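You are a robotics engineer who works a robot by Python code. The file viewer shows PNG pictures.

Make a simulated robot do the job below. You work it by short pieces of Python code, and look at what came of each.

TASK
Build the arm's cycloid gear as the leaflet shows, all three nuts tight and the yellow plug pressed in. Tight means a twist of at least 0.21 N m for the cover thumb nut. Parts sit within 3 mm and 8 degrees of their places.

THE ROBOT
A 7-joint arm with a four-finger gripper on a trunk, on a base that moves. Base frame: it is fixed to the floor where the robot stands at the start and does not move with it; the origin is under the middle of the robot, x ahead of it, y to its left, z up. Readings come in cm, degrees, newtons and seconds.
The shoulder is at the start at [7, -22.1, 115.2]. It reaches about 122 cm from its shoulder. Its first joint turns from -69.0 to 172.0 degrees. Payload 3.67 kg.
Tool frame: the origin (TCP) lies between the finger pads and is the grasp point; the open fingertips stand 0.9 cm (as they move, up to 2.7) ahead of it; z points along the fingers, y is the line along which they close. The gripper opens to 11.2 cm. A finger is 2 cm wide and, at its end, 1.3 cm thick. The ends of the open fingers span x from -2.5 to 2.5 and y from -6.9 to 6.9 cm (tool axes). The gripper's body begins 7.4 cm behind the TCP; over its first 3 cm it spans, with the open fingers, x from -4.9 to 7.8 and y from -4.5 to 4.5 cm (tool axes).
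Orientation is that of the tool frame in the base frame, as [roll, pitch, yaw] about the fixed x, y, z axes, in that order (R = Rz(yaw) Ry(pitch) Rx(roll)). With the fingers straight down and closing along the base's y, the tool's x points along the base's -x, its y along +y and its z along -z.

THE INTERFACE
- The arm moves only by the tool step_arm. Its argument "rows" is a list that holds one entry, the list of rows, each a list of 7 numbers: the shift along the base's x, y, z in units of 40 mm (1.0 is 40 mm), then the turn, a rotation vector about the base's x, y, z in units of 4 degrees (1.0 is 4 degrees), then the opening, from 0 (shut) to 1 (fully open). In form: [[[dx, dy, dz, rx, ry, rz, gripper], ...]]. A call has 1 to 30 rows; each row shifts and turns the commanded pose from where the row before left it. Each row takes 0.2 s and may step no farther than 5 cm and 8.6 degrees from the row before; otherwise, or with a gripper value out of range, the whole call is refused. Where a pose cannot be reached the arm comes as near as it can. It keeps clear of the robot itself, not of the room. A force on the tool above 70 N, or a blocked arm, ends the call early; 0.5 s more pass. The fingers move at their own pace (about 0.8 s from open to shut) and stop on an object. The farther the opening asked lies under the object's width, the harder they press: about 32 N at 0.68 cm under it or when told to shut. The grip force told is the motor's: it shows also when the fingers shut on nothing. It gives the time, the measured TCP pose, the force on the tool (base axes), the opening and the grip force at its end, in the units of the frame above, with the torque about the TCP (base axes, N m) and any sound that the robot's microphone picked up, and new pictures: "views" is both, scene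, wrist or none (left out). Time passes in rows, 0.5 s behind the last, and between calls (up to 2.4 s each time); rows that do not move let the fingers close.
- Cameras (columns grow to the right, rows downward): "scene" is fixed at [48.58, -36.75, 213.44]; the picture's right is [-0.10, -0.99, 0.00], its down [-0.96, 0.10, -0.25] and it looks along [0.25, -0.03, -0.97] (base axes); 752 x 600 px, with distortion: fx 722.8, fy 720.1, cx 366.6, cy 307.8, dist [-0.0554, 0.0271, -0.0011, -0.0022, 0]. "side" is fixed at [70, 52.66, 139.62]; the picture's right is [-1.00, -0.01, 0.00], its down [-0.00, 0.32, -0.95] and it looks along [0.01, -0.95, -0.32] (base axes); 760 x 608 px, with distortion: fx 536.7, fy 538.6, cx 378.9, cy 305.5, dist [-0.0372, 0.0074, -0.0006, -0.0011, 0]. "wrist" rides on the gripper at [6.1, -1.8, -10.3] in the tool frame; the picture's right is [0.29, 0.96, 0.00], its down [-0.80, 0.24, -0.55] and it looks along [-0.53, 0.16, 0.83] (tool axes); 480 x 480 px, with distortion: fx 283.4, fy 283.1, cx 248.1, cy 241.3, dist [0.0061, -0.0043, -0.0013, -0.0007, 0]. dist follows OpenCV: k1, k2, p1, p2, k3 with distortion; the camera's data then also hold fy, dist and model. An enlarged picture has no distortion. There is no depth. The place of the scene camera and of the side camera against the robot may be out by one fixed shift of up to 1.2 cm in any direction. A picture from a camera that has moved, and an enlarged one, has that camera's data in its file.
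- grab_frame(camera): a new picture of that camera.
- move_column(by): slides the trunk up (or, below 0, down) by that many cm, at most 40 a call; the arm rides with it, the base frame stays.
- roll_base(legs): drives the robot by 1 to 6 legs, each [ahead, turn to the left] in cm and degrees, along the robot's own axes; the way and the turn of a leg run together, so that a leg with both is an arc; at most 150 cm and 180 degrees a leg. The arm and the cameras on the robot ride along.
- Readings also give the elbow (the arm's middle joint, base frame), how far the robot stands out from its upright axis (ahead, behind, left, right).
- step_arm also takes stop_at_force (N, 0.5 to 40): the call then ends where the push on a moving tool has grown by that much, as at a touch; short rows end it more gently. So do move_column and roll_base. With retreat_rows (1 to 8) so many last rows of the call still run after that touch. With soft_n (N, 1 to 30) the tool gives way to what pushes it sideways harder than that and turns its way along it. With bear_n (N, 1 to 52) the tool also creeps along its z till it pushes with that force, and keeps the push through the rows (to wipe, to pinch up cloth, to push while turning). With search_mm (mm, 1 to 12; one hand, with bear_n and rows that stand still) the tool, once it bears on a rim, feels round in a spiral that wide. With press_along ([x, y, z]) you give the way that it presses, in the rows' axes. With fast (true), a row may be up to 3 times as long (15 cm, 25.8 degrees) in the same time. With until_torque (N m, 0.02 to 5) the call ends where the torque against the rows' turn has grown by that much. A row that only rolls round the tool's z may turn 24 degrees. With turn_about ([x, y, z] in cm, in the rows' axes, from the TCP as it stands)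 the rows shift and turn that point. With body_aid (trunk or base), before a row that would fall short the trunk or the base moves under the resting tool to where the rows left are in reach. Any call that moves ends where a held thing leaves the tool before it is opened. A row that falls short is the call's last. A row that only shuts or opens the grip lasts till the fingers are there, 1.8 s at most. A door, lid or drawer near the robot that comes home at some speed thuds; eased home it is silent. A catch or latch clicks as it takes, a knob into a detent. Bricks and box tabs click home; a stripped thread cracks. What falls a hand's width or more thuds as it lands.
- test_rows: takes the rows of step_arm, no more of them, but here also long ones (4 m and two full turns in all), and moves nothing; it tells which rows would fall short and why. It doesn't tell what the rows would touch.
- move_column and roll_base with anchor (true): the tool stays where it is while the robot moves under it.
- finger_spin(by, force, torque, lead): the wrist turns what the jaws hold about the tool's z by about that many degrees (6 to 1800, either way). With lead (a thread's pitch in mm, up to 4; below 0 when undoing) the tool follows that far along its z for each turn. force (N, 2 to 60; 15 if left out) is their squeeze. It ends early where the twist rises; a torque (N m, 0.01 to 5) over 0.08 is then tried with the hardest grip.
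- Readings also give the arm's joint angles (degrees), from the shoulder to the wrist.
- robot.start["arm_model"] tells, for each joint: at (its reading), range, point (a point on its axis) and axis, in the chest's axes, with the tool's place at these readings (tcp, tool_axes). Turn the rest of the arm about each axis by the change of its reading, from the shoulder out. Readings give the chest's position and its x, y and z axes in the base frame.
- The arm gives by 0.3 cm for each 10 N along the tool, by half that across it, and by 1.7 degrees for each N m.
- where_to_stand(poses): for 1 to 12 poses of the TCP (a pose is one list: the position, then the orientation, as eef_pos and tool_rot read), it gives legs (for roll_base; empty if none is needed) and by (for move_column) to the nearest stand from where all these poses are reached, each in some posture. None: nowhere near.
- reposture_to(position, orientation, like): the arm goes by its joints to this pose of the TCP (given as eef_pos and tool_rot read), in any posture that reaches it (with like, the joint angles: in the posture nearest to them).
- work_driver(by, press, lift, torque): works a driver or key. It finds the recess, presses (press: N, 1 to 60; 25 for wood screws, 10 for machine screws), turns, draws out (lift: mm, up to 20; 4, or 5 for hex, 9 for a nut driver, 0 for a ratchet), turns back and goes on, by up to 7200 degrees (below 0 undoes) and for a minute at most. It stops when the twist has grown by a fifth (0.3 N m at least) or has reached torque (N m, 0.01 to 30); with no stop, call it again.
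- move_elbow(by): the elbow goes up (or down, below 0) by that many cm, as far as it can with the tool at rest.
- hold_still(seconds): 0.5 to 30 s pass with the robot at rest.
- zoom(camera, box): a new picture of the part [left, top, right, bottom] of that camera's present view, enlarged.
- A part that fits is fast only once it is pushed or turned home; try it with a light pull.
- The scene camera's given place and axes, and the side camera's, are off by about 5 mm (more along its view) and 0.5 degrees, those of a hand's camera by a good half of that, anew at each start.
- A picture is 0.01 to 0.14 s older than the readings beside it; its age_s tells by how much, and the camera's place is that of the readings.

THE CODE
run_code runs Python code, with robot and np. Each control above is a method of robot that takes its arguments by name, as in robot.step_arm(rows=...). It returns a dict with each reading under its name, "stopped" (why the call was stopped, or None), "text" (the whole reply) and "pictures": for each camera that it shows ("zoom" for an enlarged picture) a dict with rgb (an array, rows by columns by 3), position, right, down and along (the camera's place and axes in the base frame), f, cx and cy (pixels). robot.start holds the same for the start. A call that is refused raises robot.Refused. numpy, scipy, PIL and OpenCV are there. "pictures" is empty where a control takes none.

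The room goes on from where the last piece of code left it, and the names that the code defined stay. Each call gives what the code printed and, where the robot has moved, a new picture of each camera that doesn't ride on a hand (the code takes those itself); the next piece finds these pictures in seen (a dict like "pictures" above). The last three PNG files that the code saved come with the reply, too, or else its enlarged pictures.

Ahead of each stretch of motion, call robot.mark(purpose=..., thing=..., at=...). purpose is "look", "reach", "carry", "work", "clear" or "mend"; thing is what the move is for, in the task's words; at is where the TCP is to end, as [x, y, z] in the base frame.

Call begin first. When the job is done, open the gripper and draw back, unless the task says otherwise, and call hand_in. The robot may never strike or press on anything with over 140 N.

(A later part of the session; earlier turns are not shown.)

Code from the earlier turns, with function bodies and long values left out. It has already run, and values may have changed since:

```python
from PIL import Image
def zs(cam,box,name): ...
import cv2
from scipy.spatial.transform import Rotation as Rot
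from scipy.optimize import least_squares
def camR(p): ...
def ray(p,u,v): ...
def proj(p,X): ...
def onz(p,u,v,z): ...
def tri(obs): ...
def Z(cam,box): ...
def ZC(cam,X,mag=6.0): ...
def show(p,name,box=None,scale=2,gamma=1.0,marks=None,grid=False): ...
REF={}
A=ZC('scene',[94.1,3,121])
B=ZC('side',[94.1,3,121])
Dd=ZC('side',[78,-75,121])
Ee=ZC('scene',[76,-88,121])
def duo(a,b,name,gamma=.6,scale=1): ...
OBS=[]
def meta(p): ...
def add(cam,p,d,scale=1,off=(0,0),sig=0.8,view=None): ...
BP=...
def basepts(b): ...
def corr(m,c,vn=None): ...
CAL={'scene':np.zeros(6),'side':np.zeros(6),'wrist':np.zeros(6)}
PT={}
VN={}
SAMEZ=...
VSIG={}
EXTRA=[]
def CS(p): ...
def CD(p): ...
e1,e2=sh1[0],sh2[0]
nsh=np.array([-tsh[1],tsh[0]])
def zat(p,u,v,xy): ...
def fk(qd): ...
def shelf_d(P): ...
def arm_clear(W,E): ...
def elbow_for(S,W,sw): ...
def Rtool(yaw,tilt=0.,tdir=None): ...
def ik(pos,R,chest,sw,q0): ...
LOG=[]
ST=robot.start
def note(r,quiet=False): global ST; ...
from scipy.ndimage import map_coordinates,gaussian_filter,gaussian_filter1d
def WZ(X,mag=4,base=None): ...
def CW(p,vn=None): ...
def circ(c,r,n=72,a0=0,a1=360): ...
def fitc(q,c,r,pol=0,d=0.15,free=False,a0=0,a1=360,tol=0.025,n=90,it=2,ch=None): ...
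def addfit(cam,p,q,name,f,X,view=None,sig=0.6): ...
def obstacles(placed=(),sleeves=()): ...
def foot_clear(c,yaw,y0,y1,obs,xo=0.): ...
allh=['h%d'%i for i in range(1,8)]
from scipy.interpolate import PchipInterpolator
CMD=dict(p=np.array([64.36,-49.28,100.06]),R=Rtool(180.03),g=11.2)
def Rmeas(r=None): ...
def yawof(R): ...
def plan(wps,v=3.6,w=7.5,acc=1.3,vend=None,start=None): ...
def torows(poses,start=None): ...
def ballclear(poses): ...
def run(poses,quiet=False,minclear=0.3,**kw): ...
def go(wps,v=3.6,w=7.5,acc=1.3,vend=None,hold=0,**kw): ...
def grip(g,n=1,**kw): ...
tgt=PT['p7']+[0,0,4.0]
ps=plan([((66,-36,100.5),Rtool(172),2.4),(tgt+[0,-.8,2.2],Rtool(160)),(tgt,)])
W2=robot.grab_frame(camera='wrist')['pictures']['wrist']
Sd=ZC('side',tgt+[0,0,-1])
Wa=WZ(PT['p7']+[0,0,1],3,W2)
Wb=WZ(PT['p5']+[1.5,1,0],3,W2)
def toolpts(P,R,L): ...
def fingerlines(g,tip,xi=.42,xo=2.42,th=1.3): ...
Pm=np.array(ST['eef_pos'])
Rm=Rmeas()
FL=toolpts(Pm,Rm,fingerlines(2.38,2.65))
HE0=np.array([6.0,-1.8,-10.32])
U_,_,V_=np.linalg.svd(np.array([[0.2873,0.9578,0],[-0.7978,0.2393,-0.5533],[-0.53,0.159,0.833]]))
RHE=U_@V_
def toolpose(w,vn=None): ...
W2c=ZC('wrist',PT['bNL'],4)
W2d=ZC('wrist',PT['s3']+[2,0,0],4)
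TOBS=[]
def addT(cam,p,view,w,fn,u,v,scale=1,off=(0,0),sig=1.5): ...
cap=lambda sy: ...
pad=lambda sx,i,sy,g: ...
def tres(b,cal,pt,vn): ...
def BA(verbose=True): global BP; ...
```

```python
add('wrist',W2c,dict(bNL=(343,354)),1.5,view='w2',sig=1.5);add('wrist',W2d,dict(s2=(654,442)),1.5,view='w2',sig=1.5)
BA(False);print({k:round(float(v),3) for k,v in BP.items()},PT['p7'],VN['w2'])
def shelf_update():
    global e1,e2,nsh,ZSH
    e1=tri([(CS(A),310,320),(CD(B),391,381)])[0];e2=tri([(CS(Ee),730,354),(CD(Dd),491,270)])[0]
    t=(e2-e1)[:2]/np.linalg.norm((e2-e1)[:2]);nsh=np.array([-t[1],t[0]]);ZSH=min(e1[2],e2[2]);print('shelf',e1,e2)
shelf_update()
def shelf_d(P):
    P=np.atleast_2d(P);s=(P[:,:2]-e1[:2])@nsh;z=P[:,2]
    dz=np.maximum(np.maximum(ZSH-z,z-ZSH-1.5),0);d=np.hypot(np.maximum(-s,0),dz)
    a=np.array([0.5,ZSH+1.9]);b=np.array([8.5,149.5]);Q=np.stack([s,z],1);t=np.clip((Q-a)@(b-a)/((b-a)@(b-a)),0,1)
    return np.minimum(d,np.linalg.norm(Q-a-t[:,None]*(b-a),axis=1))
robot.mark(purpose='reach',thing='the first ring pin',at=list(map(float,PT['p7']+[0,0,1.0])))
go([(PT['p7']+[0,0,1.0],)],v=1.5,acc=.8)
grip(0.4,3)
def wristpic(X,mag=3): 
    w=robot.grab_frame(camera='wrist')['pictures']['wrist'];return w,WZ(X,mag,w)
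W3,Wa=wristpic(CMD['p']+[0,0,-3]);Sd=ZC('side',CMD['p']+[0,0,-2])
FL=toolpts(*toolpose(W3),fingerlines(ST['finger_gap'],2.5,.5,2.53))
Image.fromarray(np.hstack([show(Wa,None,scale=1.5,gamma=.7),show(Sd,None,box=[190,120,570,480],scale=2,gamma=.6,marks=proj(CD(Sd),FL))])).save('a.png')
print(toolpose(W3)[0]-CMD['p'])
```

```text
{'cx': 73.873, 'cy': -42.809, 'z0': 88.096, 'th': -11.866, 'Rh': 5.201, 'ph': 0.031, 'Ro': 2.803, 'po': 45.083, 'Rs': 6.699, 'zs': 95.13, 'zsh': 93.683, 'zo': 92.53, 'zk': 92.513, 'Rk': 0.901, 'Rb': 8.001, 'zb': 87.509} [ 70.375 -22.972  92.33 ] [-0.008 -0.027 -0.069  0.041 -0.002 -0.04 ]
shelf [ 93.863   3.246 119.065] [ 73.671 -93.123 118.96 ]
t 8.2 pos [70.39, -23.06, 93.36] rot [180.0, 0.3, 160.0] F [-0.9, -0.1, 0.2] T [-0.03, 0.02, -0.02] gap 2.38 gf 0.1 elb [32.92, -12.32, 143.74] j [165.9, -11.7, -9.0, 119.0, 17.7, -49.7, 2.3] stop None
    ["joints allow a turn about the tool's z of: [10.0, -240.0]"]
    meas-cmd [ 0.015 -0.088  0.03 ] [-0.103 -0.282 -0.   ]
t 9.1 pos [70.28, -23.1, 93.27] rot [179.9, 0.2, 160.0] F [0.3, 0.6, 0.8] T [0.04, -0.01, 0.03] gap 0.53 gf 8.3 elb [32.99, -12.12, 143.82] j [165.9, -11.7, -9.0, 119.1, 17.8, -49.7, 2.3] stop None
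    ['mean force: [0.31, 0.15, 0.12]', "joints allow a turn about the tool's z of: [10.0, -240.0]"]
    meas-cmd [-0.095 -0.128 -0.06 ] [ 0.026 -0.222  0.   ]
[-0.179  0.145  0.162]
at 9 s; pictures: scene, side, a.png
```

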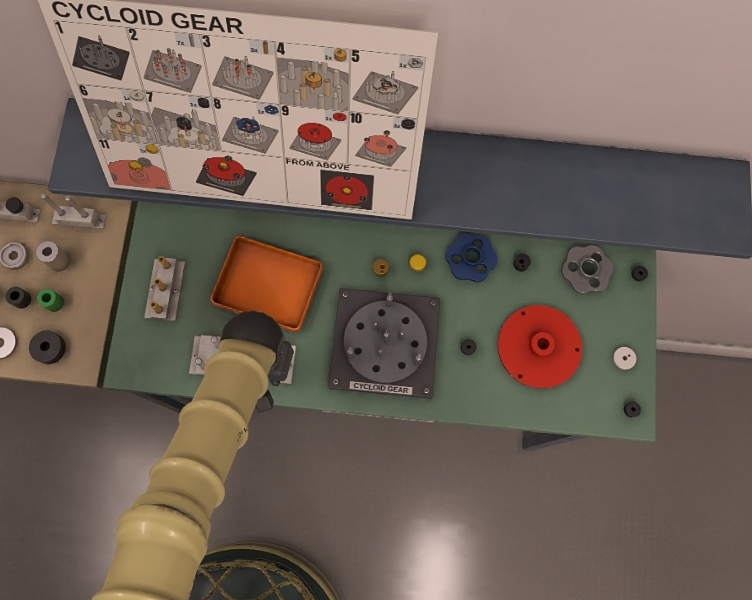

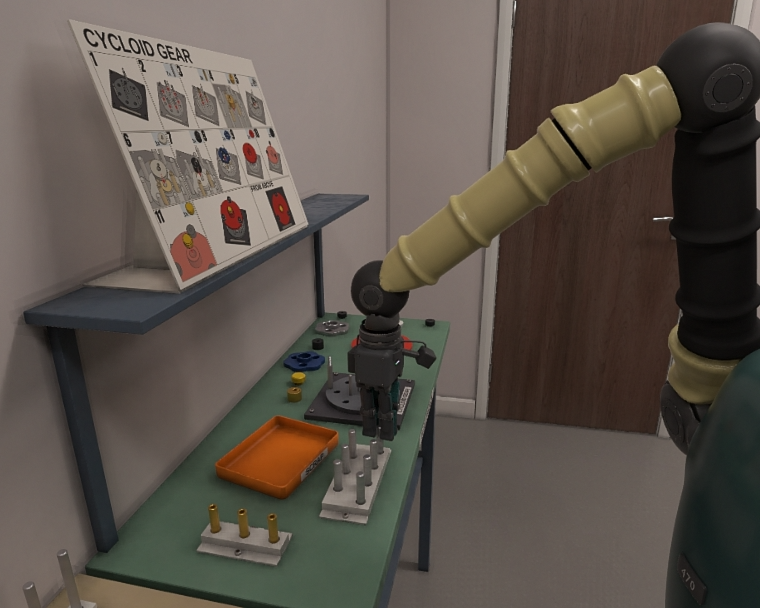

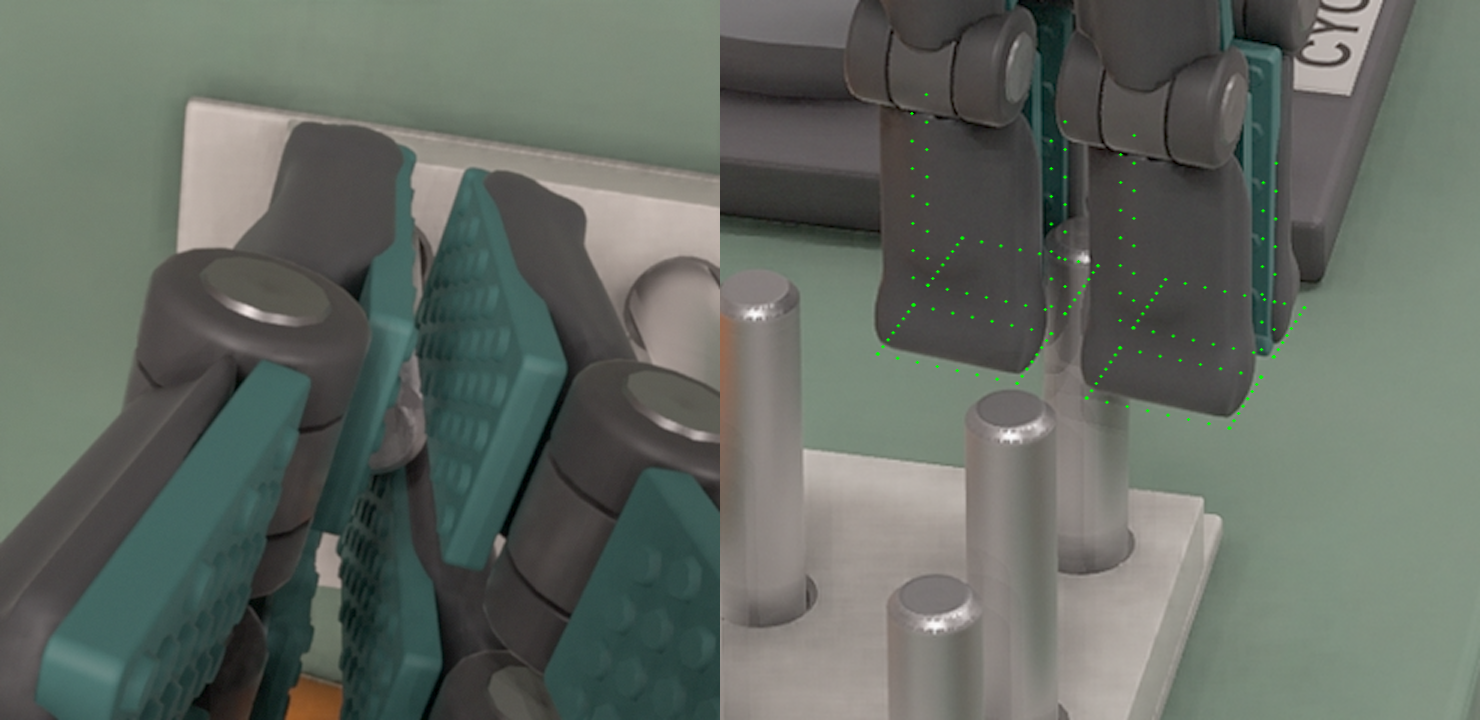

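```python
robot.mark(purpose='carry',thing='the first ring pin',at=[77.2,-46.8,94.2])
go([(CMD['p']+[0,0,2.0],),(CMD['p']+[-1,-1,11],)],acc=.9)
Sd=ZC('side',CMD['p']+[0,0,-3]);q=CD(Sd)
FL=toolpts(CMD['p'],Rmeas(),fingerlines(ST['finger_gap'],2.35,.5,2.53))
show(Sd,'a.png',box=[190,100,570,520],scale=2,gamma=.6,marks=proj(q,np.vstack([FL,circ(CMD['p']+[0,0,-1],.45,16),circ(CMD['p']+[0,0,-7],.45,16)])))
CH=np.mean([l['chest position'] for l in LOG[1:]],0);print(CH)
q0=np.array(ST['joint angles'])
for goal in ([73,-44,104],):
  for sw in (55,65,75):
    q1,e,E=ik(goal,Rtool(160),CH,sw,np.array([150,55,40,110,-60,-85,50.]));print(sw,q1.round(0),E.round(0))
    path=[fk(q0+(q1-q0)*t) for t in np.linspace(0,1,11)]
    print(np.array([np.r_[p+CH,np.degrees(np.arccos(-R[2,2])),shelf_d(pts[5]+CH)[0]] for p,R,pts in path]).round(1).T)
```

```text
t 14.9 pos [69.22, -23.81, 104.25] rot [180.0, 0.2, 160.0] F [-0.2, -0.7, -0.3] T [0.01, 0.0, -0.01] gap 0.53 gf 7.7 elb [36.99, -59.45, 125.73] j [150.4, 48.7, 52.3, 113.5, -52.4, -88.1, 71.2] stop None
    ["joints allow a turn about the tool's z of: [120.0, -250.0]"]
    meas-cmd [-0.155  0.162 -0.08 ] [-0.068 -0.188 -0.   ]
[ 9.868 -0.036 95.168]
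55 [169.  46.  16. 103. -47. -81.  41.] [ 27. -59. 131.]
code25:13: RuntimeWarning: invalid value encountered in arccos
  print(np.array([np.r_[p+CH,np.degrees(np.arccos(-R[2,2])),shelf_d(pts[5]+CH)[0]] for p,R,pts in path]).round(1).T)
[[ 69.3  70.   70.7  71.3  71.8  72.2  72.6  72.9  73.   73.1  73. ]
 [-23.7 -25.2 -26.9 -28.7 -30.6 -32.6 -34.7 -36.9 -39.2 -41.5 -44. ]
 [104.4 104.2 104.  103.9 103.8 103.7 103.7 103.7 103.8 103.9 104. ]
 [  0.2   0.3   0.6   0.8   0.9   1.    0.9   0.8   0.6   0.3   nan]
 [ 19.6  18.4  17.3  16.3  15.4  14.5  13.8  13.2  12.7  12.4  12.1]]
65 [165.  53.  26. 103. -54. -88.  46.] [ 29. -63. 126.]
[[ 69.3  70.   70.6  71.2  71.7  72.1  72.4  72.7  72.9  73.   73. ]
 [-23.7 -25.5 -27.4 -29.3 -31.3 -33.3 -35.4 -37.5 -39.7 -41.8 -44. ]
 [104.4 104.4 104.4 104.4 104.4 104.4 104.4 104.3 104.2 104.1 104. ]
 [  0.2   0.2   0.3   0.3   0.3   0.3   0.3   0.2   0.2   0.1   nan]
 [ 19.6  18.6  17.6  16.8  15.9  15.2  14.4  13.8  13.2  12.6  12.1]]
75 [158.  59.  38. 103. -60. -95.  51.] [ 30. -66. 121.]
[[ 69.3  70.   70.6  71.1  71.6  72.   72.3  72.6  72.8  72.9  73. ]
 [-23.7 -25.6 -27.6 -29.6 -31.6 -33.7 -35.7 -37.8 -39.9 -41.9 -44. ]
 [104.4 104.6 104.7 104.8 104.9 104.9 104.8 104.7 104.5 104.3 104. ]
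 [  0.2   0.4   0.6   0.7   0.7   0.7   0.7   0.6   0.4   0.2   nan]
 [ 19.6  18.7  17.9  17.1  16.3  15.6  14.8  14.1  13.5  12.8  12.1]]
at 15 s; pictures: scene, side, a.png
```

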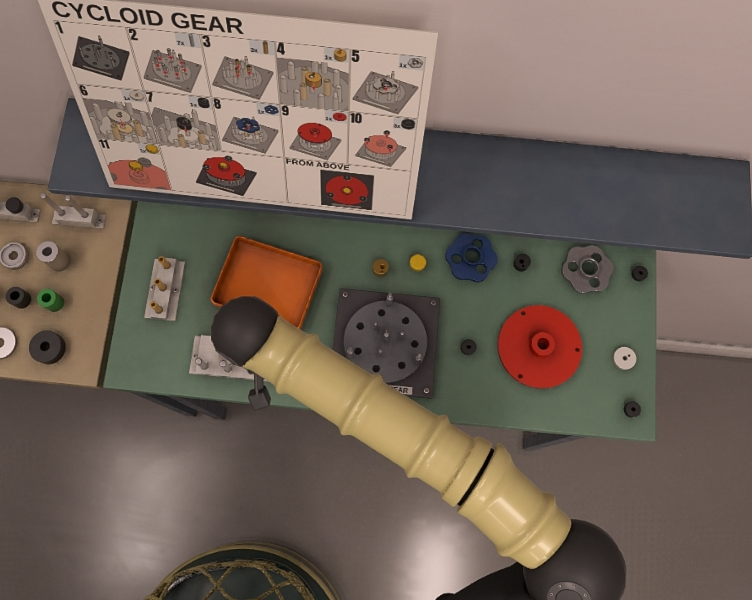

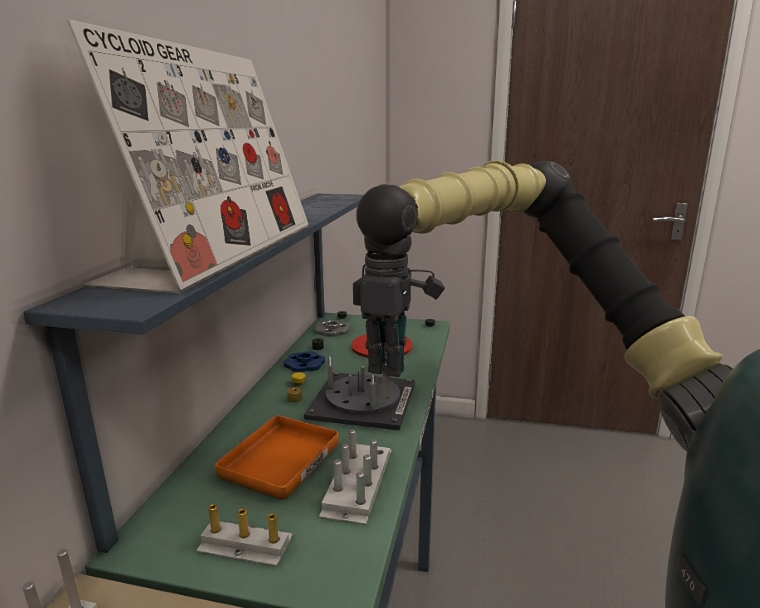

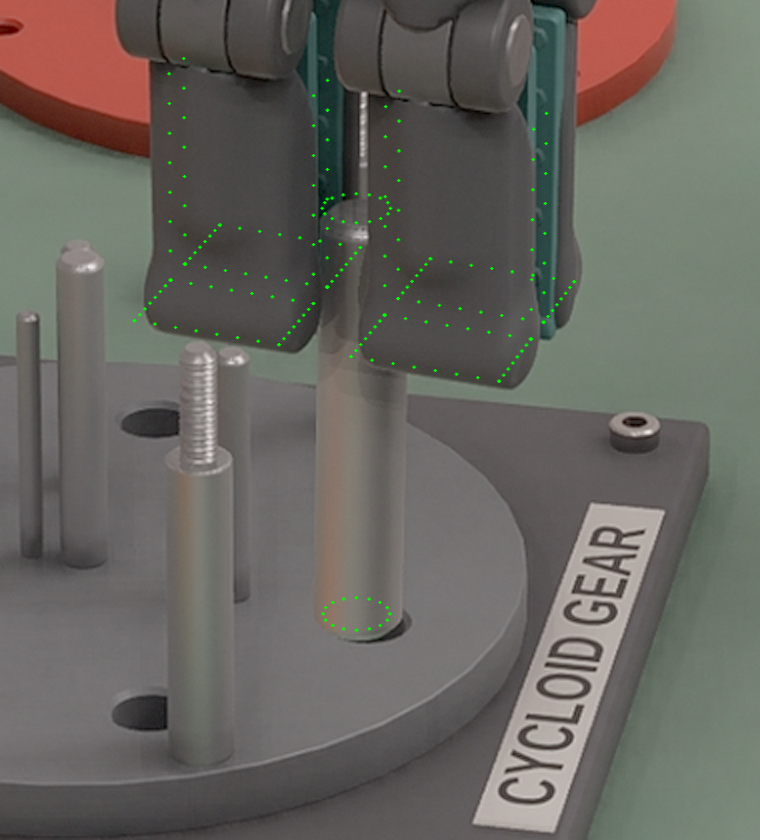

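```python
qs=CS(REF['sc_base']);C0=np.array([BP['cx'],BP['cy'],BP['z0']])
f=fitc(qs,C0,7.3,pol=-1,d=0.15,free=True,n=200,a0=-100,a1=80);print('rim',f['c']-C0,f['r'],f['frac']);RRIM=f['r']
f=fitc(qs,PT['bNL'],0.22,pol=1,d=0.08,free=True);print('bolt',f['c']-PT['bNL'],f['r'],f['frac'])
def tipz(g): return 2.69-(5.2-np.sqrt(5.2**2-((g-3.4)/2)**2))
PLACED={}   # name -> (centre xy, r, zbottom, ztop)
def cyls():
    z0=BP['z0'];c=[(PT[k][:2],.5,z0,z0+5.15) for k in ('sF','sL','sR')]+[(PT[k][:2],.3,z0,PT[k][2]) for k in ('sF','sL','sR','o1','o2','o3')]+[(PT['shaft'][:2],.4,z0,PT['shaft'][2]),(PT['key'][:2],.2,z0,PT['key'][2])]
    return c+list(PLACED.values())
def hand_hulls(g):
    t=tipz(g);H=[]
    box=lambda x,y,z:np.array([[a,b,c] for a in x for b in y for c in z])
    for sx in (1,-1):
        for sy in (1,-1):
            H.append(box([.45,2.6],[g/2-.05,g/2+1.35],[t+.03,t-4.5])*[sx,sy,1])
            k=box([.3,2.75],[g/2-.05,g/2+2.2],[t-4.2,t-5.8])*[sx,sy,1];H.append(k)
            H.append(np.vstack([k,box([.4,2.7],[1.4,3.9],[-6.6,-7.4])*[sx,sy,1]]))
    H.append(box([-3,3],[-4.5,4.5],[-7.2,-8.5]))
    return H
def occl(q,P,R,g,held=(),skip=()):
    m=np.zeros(q['rgb'].shape[:2],np.uint8)
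    Hs=[toolpts(P,R,h) for h in list(hand_hulls(g))+list(held)]+[np.vstack([circ([*c,a],r+.05,16),circ([*c,b],r+.05,16)]) for c,r,a,b in cyls() if not any(np.linalg.norm(c-s[:2])<.1 for s in skip)]
    for h in Hs:
        d=(h-q['position'])@q['along']
        if d.min()<0.3: h=h[d>=0.3]
        if len(h)<3: continue
        qq={k:v for k,v in q.items() if k!='dist'}
        cv2.fillConvexPoly(m,cv2.convexHull(np.clip(proj(qq,h),-2e4,2e4).astype(np.int32)),1)
    return cv2.dilate(m,np.ones((7,7),np.uint8))
def base_feats():
    C0=np.array([BP['cx'],BP['cy'],BP['z0']])
    F=[(PT['h%d'%i]-[0,0,.07],.615,1,48) for i in range(1,8) if 'h%d'%i not in PLACED]
    F+=[(C0,RRIM,-1,200)]+[(PT[k],.21,1,20) for k in ('bFL','bNL','bNR','bFR')]
    return F
def setpose(p,P,R):
    q=dict(p);q['position']=P+R@HE0;q['right'],q['down'],q['along']=RHE@R.T;return q
def tiles(w,n=2,mag=2.4,region=(0,0,480,360)):
    s=480/mag;out=[]
    xs=np.linspace(region[0],region[2]-s,3);ys=np.linspace(region[1],region[3]-s,2)
    return [Z('wrist',[float(x),float(y),float(x+s),float(y+s)]) for y in ys for x in xs]
def est_pose():
    w=robot.grab_frame(camera='wrist')['pictures']['wrist']
    P,R=toolpose(w);return w,(P+np.array(ST['eef_pos']))/2,R
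def locate(feats=None,held=(),T=None,name=None,skip=(),rotsig=.1):
    w,P0,R0=est_pose();T=T or tiles(w);feats=feats or base_feats();g=ST['finger_gap']
    ims=[gaussian_filter(np.sqrt(t['rgb'].astype(np.float32)+4).mean(2),.7) for t in T]
    def cams(x): 
        R=Rot.from_rotvec(np.radians(x[3:])).as_matrix()@R0
        return [CW(setpose(t,P0+x[:3],R)) for t in T]
    x=np.zeros(6)
    Xs=np.vstack([circ(c,r,n) for c,r,pol,n in feats]);Ns=np.vstack([circ([0,0,0],1,n) for c,r,pol,n in feats]);pols=np.concatenate([[pol]*n for c,r,pol,n in feats]);fid=np.concatenate([[i]*f[3] for i,f in enumerate(feats)])
    for dd in (.3,.12,.06):
        qs=cams(x);M=[];rs=np.arange(-dd-.04,dd+.04,.005);used=np.zeros(len(Xs),bool)
        for ti,q in enumerate(qs):
            m=occl(q,P0+x[:3],R0,g,held,skip);uv=proj(q,Xs);ok=(uv>12).all(1)&(uv<467).all(1)&((Xs-q['position'])@q['along']>1)&~used
            idx=np.where(ok)[0];idx=idx[m[uv[idx,1].astype(int),uv[idx,0].astype(int)]==0]
            if not len(idx): continue
            used[idx]=True
            S=proj(q,(Xs[idx,None]+Ns[idx,None]*rs[None,:,None]).reshape(-1,3))
            v=map_coordinates(ims[ti],[S[:,1],S[:,0]],order=1,mode='nearest').reshape(len(idx),-1)
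            gr=gaussian_filter1d(v,2.5,axis=1,order=1);gr=np.where(pols[idx,None]==0,np.abs(gr),gr*pols[idx,None]);gr[:,:6]=0;gr[:,-6:]=0
            j=gr.argmax(1);good=(gr.max(1)>.02)&(j>6)&(j<len(rs)-7)
            if good.any(): M.append((ti,idx[good],S.reshape(len(idx),-1,2)[np.arange(len(idx)),j][good]))
        def res(x):
            qs=cams(x);r=[]
            for ti,idx,uv in M:
                a=proj(qs[ti],Xs[idx]);t=proj(qs[ti],Xs[idx]+.01*np.cross([0,0,1],Ns[idx]))-a;t/=np.linalg.norm(t,axis=1)[:,None]
                sc=qs[ti]['f']/((Xs[idx]-qs[ti]['position'])@qs[ti]['along'])
                r.append(((uv-a)[:,0]*t[:,1]-(uv-a)[:,1]*t[:,0])/sc/.03)
            return np.concatenate(r+[x[:3]/.15*.3,x[3:]/rotsig*.6])
        s=least_squares(res,x,loss='cauchy',f_scale=1 if dd<.2 else 2);x=s.x
    e=s.fun[:-6]*.03;ids=np.concatenate([fid[m[1]] for m in M]);inl=np.abs(e)<.03
    R=Rot.from_rotvec(np.radians(x[3:])).as_matrix()@R0;P=P0+x[:3]
    print('locate: P',P,'P-cmd',P-CMD['p'],'x',x,'inl',np.bincount(ids[inl],minlength=len(feats)),'out',int((~inl).sum()),'rms %.3f'%np.sqrt((e[inl]**2).mean()))
    if name:
        q=CW(setpose(w,P,R));qs=cams(x)
        pts=np.vstack([[onz(qs[ti],u,v,Xs[i,2]) for i,(u,v) in zip(idx,uv)] for ti,idx,uv in M])
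        show(w,name,box=[0,0,480,380],scale=2,gamma=.7,marks=proj(q,pts[inl]))
    return P,R
PINH=[np.vstack([circ([0,0,1],.62,16),circ([0,0,7],.62,16)])]
h=PT['h7'];tg=np.array([h[0],h[1],95.9])
go([((73,-41,104),),(tg+[-.6,.3,5.5],),(tg,)],vend=.8)
P,R=locate(held=PINH,name='a.png')
Sd=ZC('side',tg+[0,0,-4]);q=CD(Sd)
show(Sd,'b.png',box=[190,100,570,520],scale=2,gamma=.6,marks=proj(q,np.vstack([toolpts(P,R,fingerlines(.53,2.4,.5,2.53)),toolpts(P,R,circ([0,0,6.87],.6,24)),circ(h,.69,24)])))
print('pin bottom - hole',P+R@[0,0,7]-h)
```

```text
rim [0.001 0.01  0.   ] 7.374843589928154 0.955
bolt [0.003 0.003 0.   ] 0.23209927230417793 1.0
t 17.8 pos [77.23, -46.68, 95.76] rot [179.9, 0.2, 160.0] F [-0.8, 0.0, -0.3] T [0.04, 0.01, 0.05] gap 0.53 gf 7.8 elb [33.58, -67.16, 115.31] j [145.8, 62.7, 43.9, 101.6, -66.9, -91.4, 49.5] stop None
    ["joints allow a turn about the tool's z of: [200.0, -220.0]"]
    meas-cmd [ 0.043  0.136 -0.14 ] [ 0.026 -0.222  0.   ]
locate: P [ 77.198 -46.777  95.811] P-cmd [ 0.01   0.039 -0.089] x [ 0.03  -0.105 -0.001 -0.034 -0.003  0.008] inl [20 48 43 22 30 48  0 85 19  0  0  0] out 5 rms 0.006
pin bottom - hole [0.039 0.048 0.715]
at 18 s; pictures: scene, side, a.png, b.png
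```

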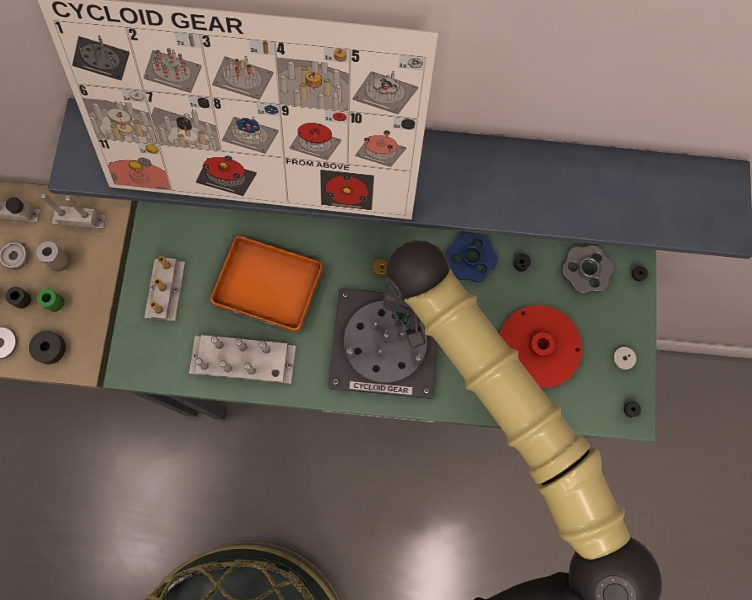

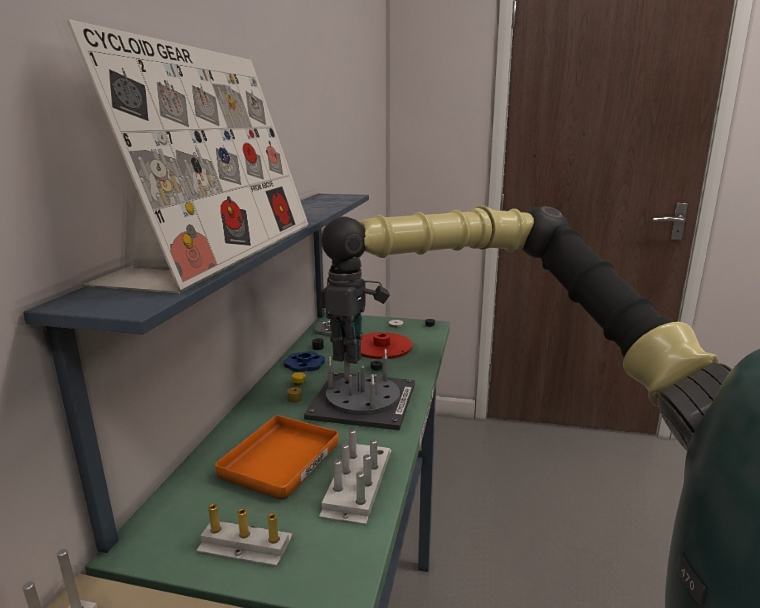

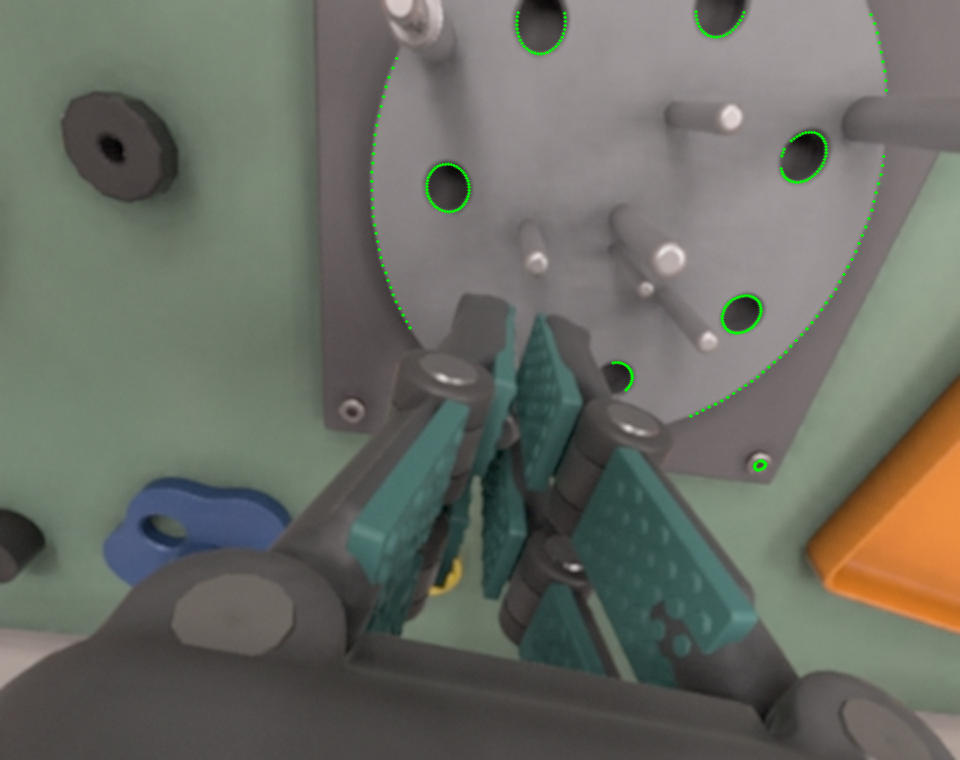

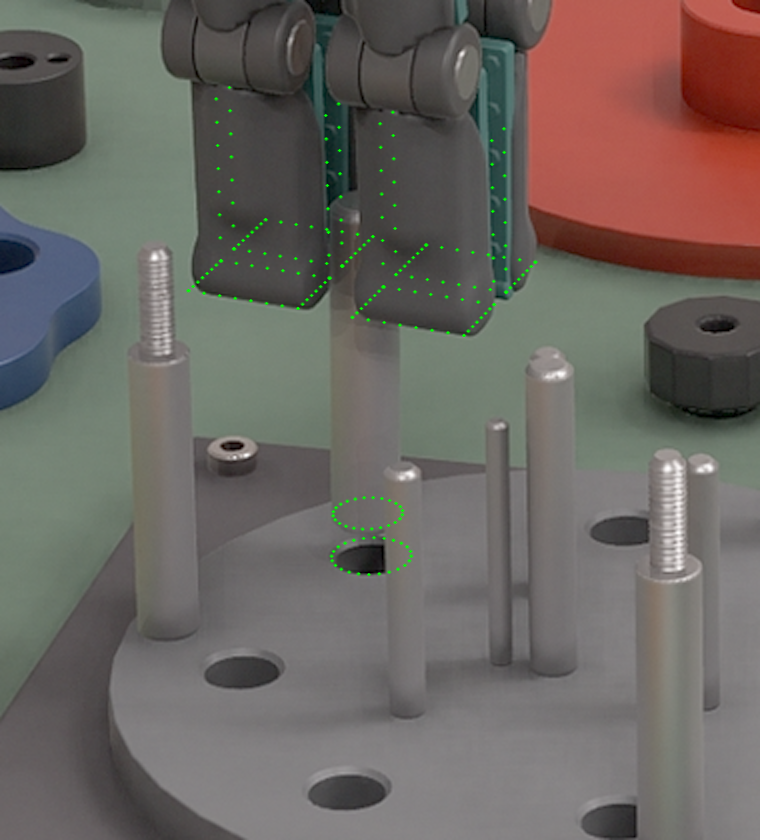

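```python
d=h-(P+R@[0,0,7]);p0=CMD['p']+[d[0],d[1],0]
ps=[(p0+[0,0,-z],CMD['R'],CMD['g']) for z in (.3,.55,.8,1.05,1.3,1.5,1.65,1.8,1.9,2.0,2.1)]
r=run(ps,stop_at_force=4)
P,R=locate(held=PINH);print('pin bottom - hole',P+R@[0,0,7]-h)
Sd=ZC('side',h+[0,0,3]);q=CD(Sd)
show(Sd,'b.png',box=[230,100,530,480],scale=2,gamma=.6,marks=proj(q,np.vstack([circ(h+[0,0,5],.45,16),circ(h,.69,24)])))
```

```text
t 20.3 pos [77.2, -46.81, 94.25] rot [180.0, 0.2, 160.0] F [0.0, 0.7, -0.5] T [0.04, -0.02, -0.01] gap 0.53 gf 7.4 elb [33.71, -67.3, 115.07] j [145.4, 63.0, 43.0, 102.4, -67.6, -90.0, 49.6] stop stopped in row 10: the force on the tool changed by as much as was asked; the commanded pose now lies on the row's line, as far along as the tool got
    ["joints allow a turn about the tool's z of: [200.0, -220.0]", "stopped in row 10: the force on the tool changed by as much as was asked; the commanded pose now lies on the row's line, as far along as the tool got"]
locate: P [ 77.173 -46.826  94.176] P-cmd [-0.027 -0.016 -0.074] x [ 0.042  0.01  -0.038  0.046 -0.091  0.039] inl [13 48 45 18 26 48  0 80 20  0  0  0] out 3 rms 0.006
pin bottom - hole [ 0.018 -0.006 -0.92 ]
at 20 s; pictures: scene, side, b.png
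```

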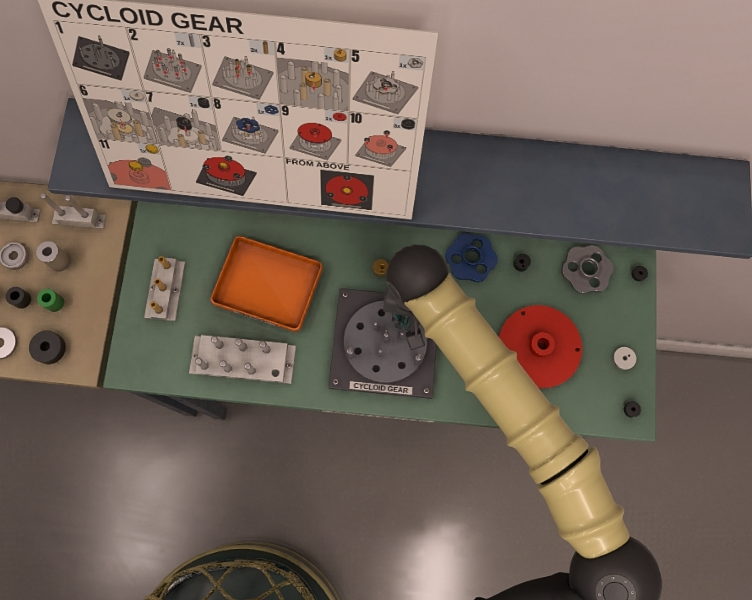

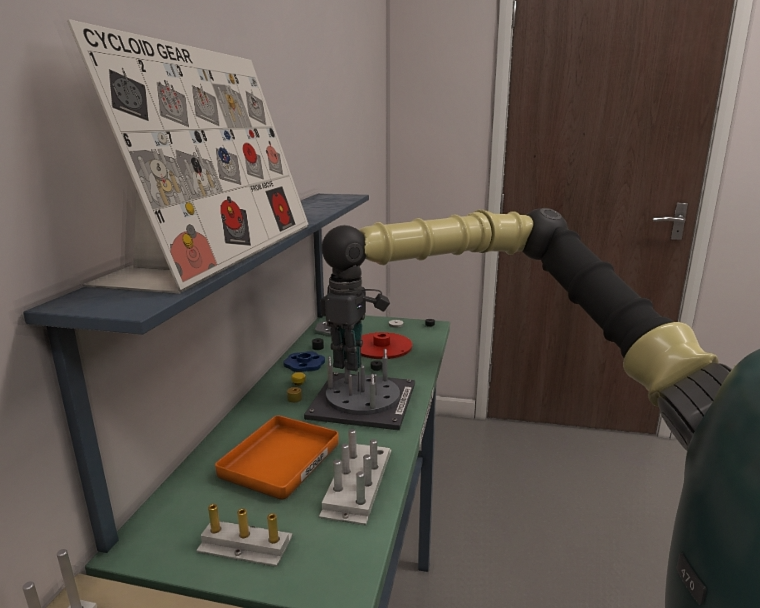

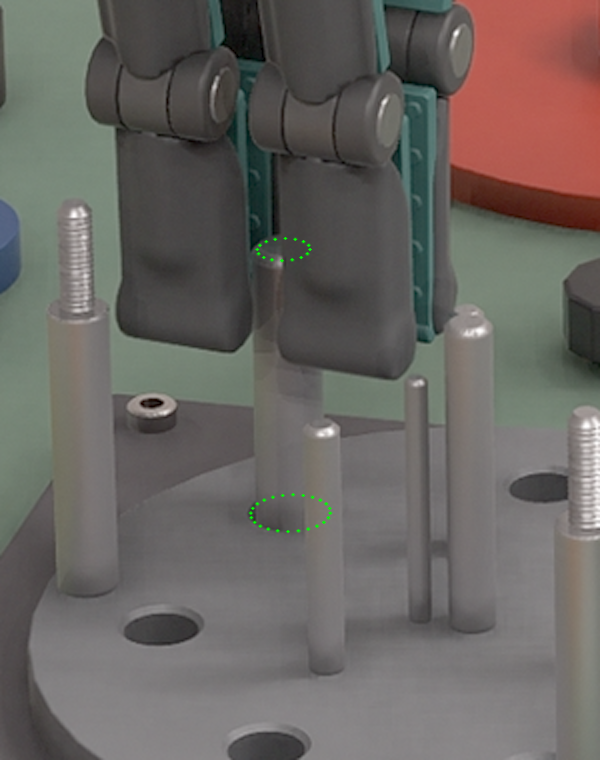

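```python
def foot_clear(c,yaw,y0,y1,obs,xo=0.):
    a=np.radians(yaw);ex=np.array([np.cos(a),np.sin(a)]);ey=np.array([np.sin(a),-np.cos(a)]);t=np.array(c[:2])-xo*ex;best=(9,None)
    for p,r,k in obs:
        x=abs((p-t)@ex);y=abs((p-t)@ey)
        d=np.hypot(max(0.47-x,x-2.55,0),max(y0-y,y-y1,0))-r
        if d<best[0]: best=(d,k)
    return best
def best_yaws(h,y0,y1,ob,xo=0,rng=range(60,380,2),n=4):
    c=np.array([foot_clear(PT[h],y,y0,y1,ob,xo)[0] for y in rng]);i=[k for k in range(1,len(c)-1) if c[k]>=c[k-1] and c[k]>c[k+1] and c[k]>0]
    return [(list(rng)[k],round(float(c[k]),2)) for k in i]
for h in ('h2','h4','h5','h6'): print(h,best_yaws(h,.26,1.83,obstacles([k for k in allh if k!=h]),0,range(70,270,2)))
for xo in (1.6,1.75,1.9):
    print(xo,'h1',best_yaws('h1',.58,2.08,obstacles(['h7']),xo),'h3',best_yaws('h3',.58,2.08,obstacles(['h7','h1']),xo))
PLACED['h7']=(PT['h7'][:2],.6,BP['z0'],BP['z0']+5)
def exy(yaw): return np.array([np.cos(np.radians(yaw)),np.sin(np.radians(yaw)),0])
def sync(P): CMD['p']=np.array(P,float)
sync(P)
robot.mark(purpose='clear',thing='the first ring pin',at=list(map(float,CMD['p']+[0,0,4.5])))
grip(1.1,1,quiet=True)
t=PT['p3']-1.75*exy(195)+[0,0,3.9]
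robot.mark(purpose='reach',thing='the second ring pin',at=list(map(float,t-[0,0,2.9])))
p=CMD['p']
go([(p+[0,0,2.2],None,1.1),(p+[-.8,1.5,5.2],None,1.1),((75.5,-33,99.5),Rtool(180),2.4),(t+[0,-.6,1.2],Rtool(195)),(t,)])
w,P0,R0=est_pose();Wa=WZ(PT['p3'],3,w);q=CW(setpose(Wa,P0,R0))
f=fitc(q,PT['p3'],.45,pol=0,d=.2,free=True);print(f['c']-PT['p3'],f['r'],f['frac'],R0.T@(f['c']-P0))
Sd=ZC('side',PT['h7']+[0,0,3]);qd=CD(Sd)
Image.fromarray(np.hstack([show(Wa,None,scale=1.5,gamma=.7,marks=proj(q,f['E'])),show(Sd,None,box=[230,120,530,480],scale=2,gamma=.6,marks=proj(qd,circ(PT['h7']+[0,0,5],.45,16)))])).save('a.png')
```

```text
h2 [(162, 0.7)]
h4 [(248, 0.43)]
h5 [(184, 0.44)]
h6 [(128, 0.25), (170, 0.32)]
1.6 h1 [(132, 0.06), (280, 0.2), (330, 0.1)] h3 [(122, 0.33), (132, 0.17), (302, 0.21)]
1.75 h1 [(132, 0.1), (278, 0.34), (330, 0.1)] h3 [(122, 0.24), (136, 0.25), (302, 0.13)]
1.9 h1 [(132, 0.17), (274, 0.4), (330, 0.1)] h3 [(122, 0.09), (138, 0.37), (164, 0.01), (302, 0.08)]
t 24.4 pos [76.31, -21.12, 96.33] rot [179.9, -0.1, -165.4] F [-0.8, -0.2, -0.2] T [-0.02, -0.04, 0.01] gap 2.41 gf 0.0 elb [44.19, -56.37, 123.26] j [138.9, 44.6, 54.1, 109.3, -58.2, -82.1, 36.8] stop None
    ["joints allow a turn about the tool's z of: [200.0, -220.0]"]
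    meas-cmd [-0.104  0.156  0.104] [ 0.071  0.122 -0.4  ]
[-0.048 -0.004  0.   ] 0.5957895520050406 0.9777777777777777 [ 1.739 -0.155  4.048]
at 24 s; pictures: scene, side, a.png
```

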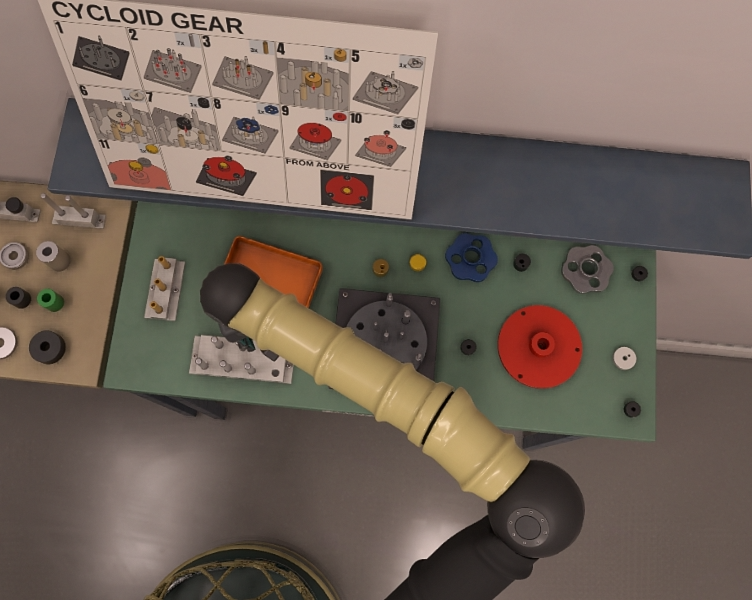

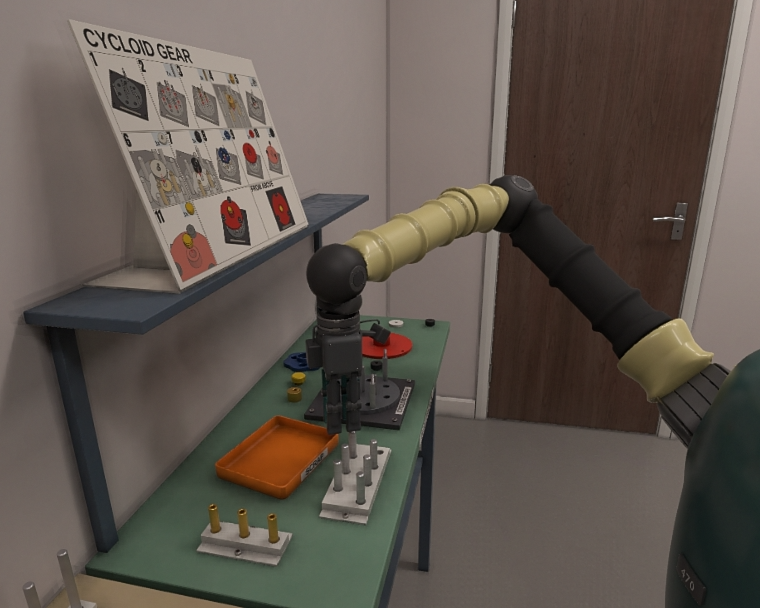

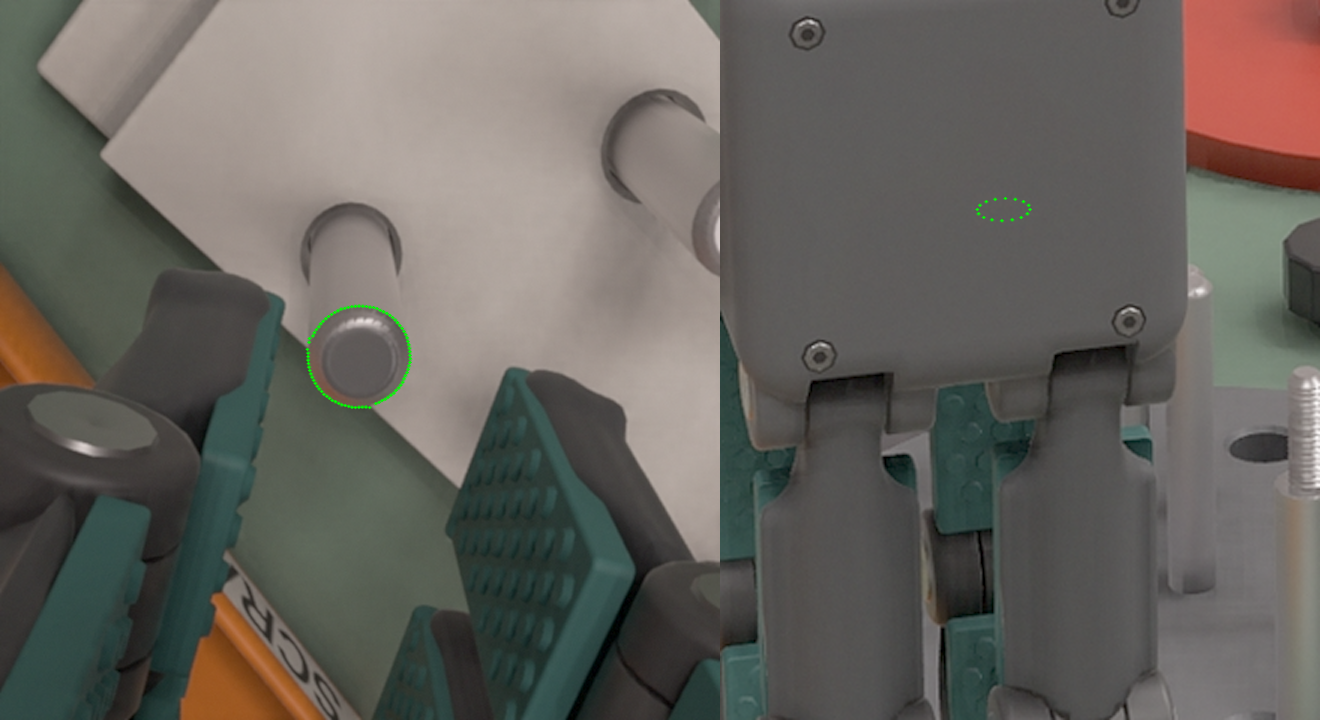

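```python
def see_top(X,r=.6,dz=.16,mag=3,d=.25,**kw):
    w,P0,R0=est_pose();Wa=WZ(X,mag,w);q=CW(setpose(Wa,P0,R0))
    f=fitc(q,np.array(X)-[0,0,dz],r,d=d,**kw);c=f['c']+[0,0,dz];L=R0.T@(c-P0)
    print('top seen',c-X,'frac %.2f'%f['frac'],'in tool',L);return L,R0,Wa,q,f
L,R0,*_=see_top(PT['p3'])
d=R0@(L-[1.75,0,1.0]);go([(CMD['p']+d,)],v=1.5,acc=.8,quiet=True)
grip(0.75,2)
L,R0,Wa,q,f=see_top(PT['p3']);PINL=L
robot.mark(purpose='carry',thing='the second ring pin',at=list(map(float,PT['h1']-1.75*exy(278)+[0,0,6])))
show(Wa,'a.png',scale=1.5,gamma=.7,marks=proj(q,f['E']))
```

```text
top seen [-0.007  0.027  0.   ] frac 0.97 in tool [ 1.691 -0.135  4.048]
t 26.3 pos [76.59, -21.24, 93.32] rot [179.7, -0.1, -164.8] F [0.7, 0.4, -0.1] T [0.08, -0.02, -0.02] gap 1.21 gf 14.9 elb [44.79, -57.26, 122.26] j [137.1, 45.1, 53.2, 110.7, -60.1, -79.8, 37.0] stop None
    ['mean force: [0.14, -0.05, 0.11]', "joints allow a turn about the tool's z of: [200.0, -210.0]"]
    meas-cmd [0.096 0.145 0.142] [0.264 0.175 0.2  ]
top seen [ 0.052 -0.044  0.   ] frac 0.68 in tool [1.822 0.011 0.947]
at 26 s; pictures: scene, side, a.png
```

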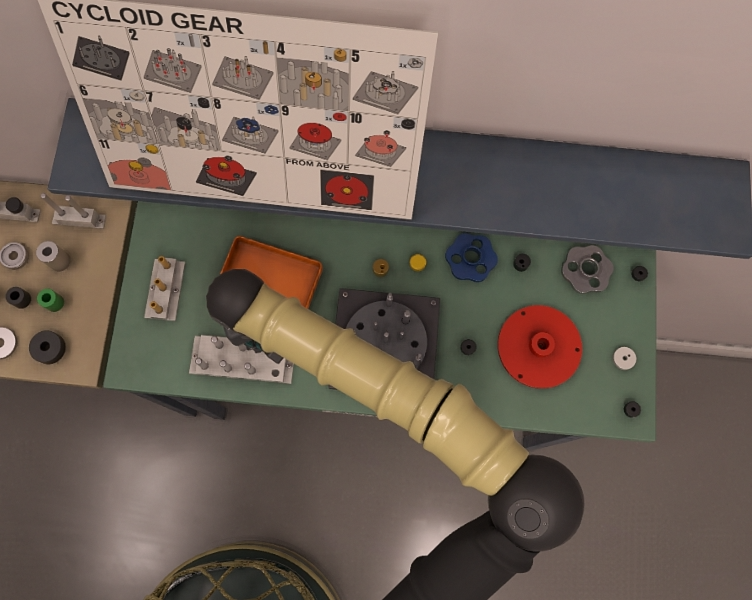

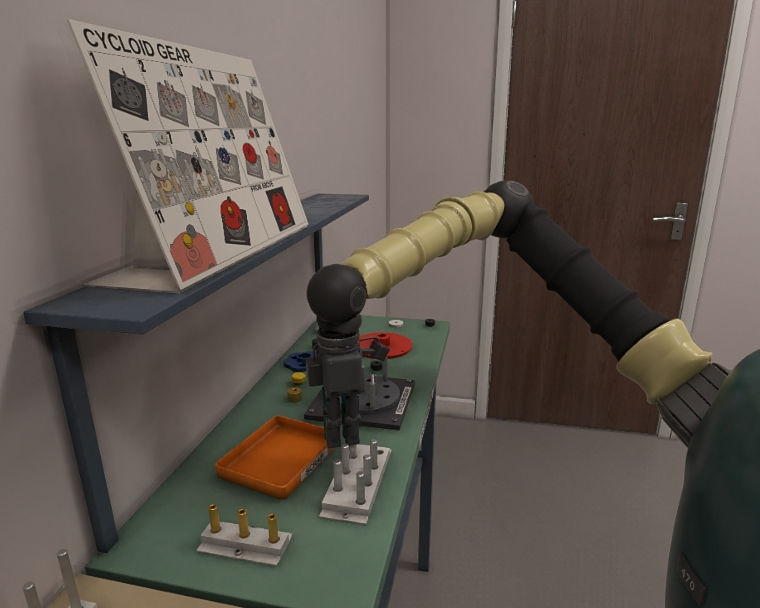

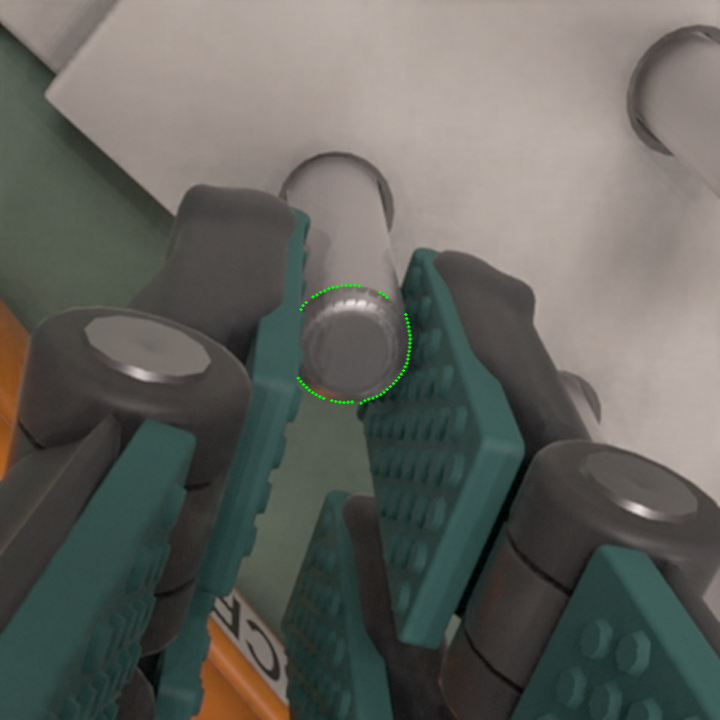

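```python
def pinheld(L): return [np.vstack([circ([L[0],L[1],L[2]],.62,16),circ([L[0],L[1],L[2]+6],.62,16)])]
def over(h,yaw,L,hz=.8):
    R=Rtool(yaw);return PT[h]+[0,0,hz]-R@(np.array(L)+[0,0,6]),R
t,R1=over('h1',277,PINL);p=CMD['p']
go([(p+[0,0,2.2],),(p+[.2,-1.5,6.5],Rtool(205)),((77.3,-33,101.5),Rtool(255)),(t+[-.4,1.0,3.6],R1),(t,)],acc=1.0,vend=.8)
P,R=locate(held=pinheld(PINL));h=PT['h1']
print('pin bottom - hole',P+R@(PINL+[0,0,6])-h)
w,Wa=wristpic(h+[0,0,2],4);q=CW(setpose(Wa,P,R));Sd=ZC('side',h+[0,0,3]);qd=CD(Sd)
mk=np.vstack([toolpts(P,R,circ(PINL+[0,0,5.85],.6,24)),toolpts(P,R,circ(PINL+[0,0,.16],.6,24)),circ(h,.69,24)])
Image.fromarray(np.hstack([show(Wa,None,scale=1.5,gamma=.7,marks=proj(q,mk)),show(Sd,None,box=[230,100,530,460],scale=2,gamma=.6,marks=proj(qd,mk))])).save('a.png')
```

```text
t 30.2 pos [78.9, -40.87, 95.93] rot [180.0, -0.2, -83.0] F [0.2, 0.3, -0.7] T [-0.02, -0.01, -0.03] gap 1.21 gf 14.6 elb [38.44, -66.24, 112.43] j [132.2, 61.5, 61.4, 102.1, -69.8, -95.4, -60.4] stop None
    ["joints allow a turn about the tool's z of: [310.0, -110.0]"]
    meas-cmd [0.038 0.036 0.086] [-0.199 -0.024 -0.   ]
locate: P [ 78.724 -40.77   96.047] P-cmd [-0.138  0.136  0.203] x [-0.24   0.111  0.068 -0.548 -0.5    0.33 ] inl [ 4  0  0 13 48 48 81  0  0  0  0] out 26 rms 0.011
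pin bottom - hole [-0.046  0.063  1.026]
at 30 s; pictures: scene, side, a.png
```

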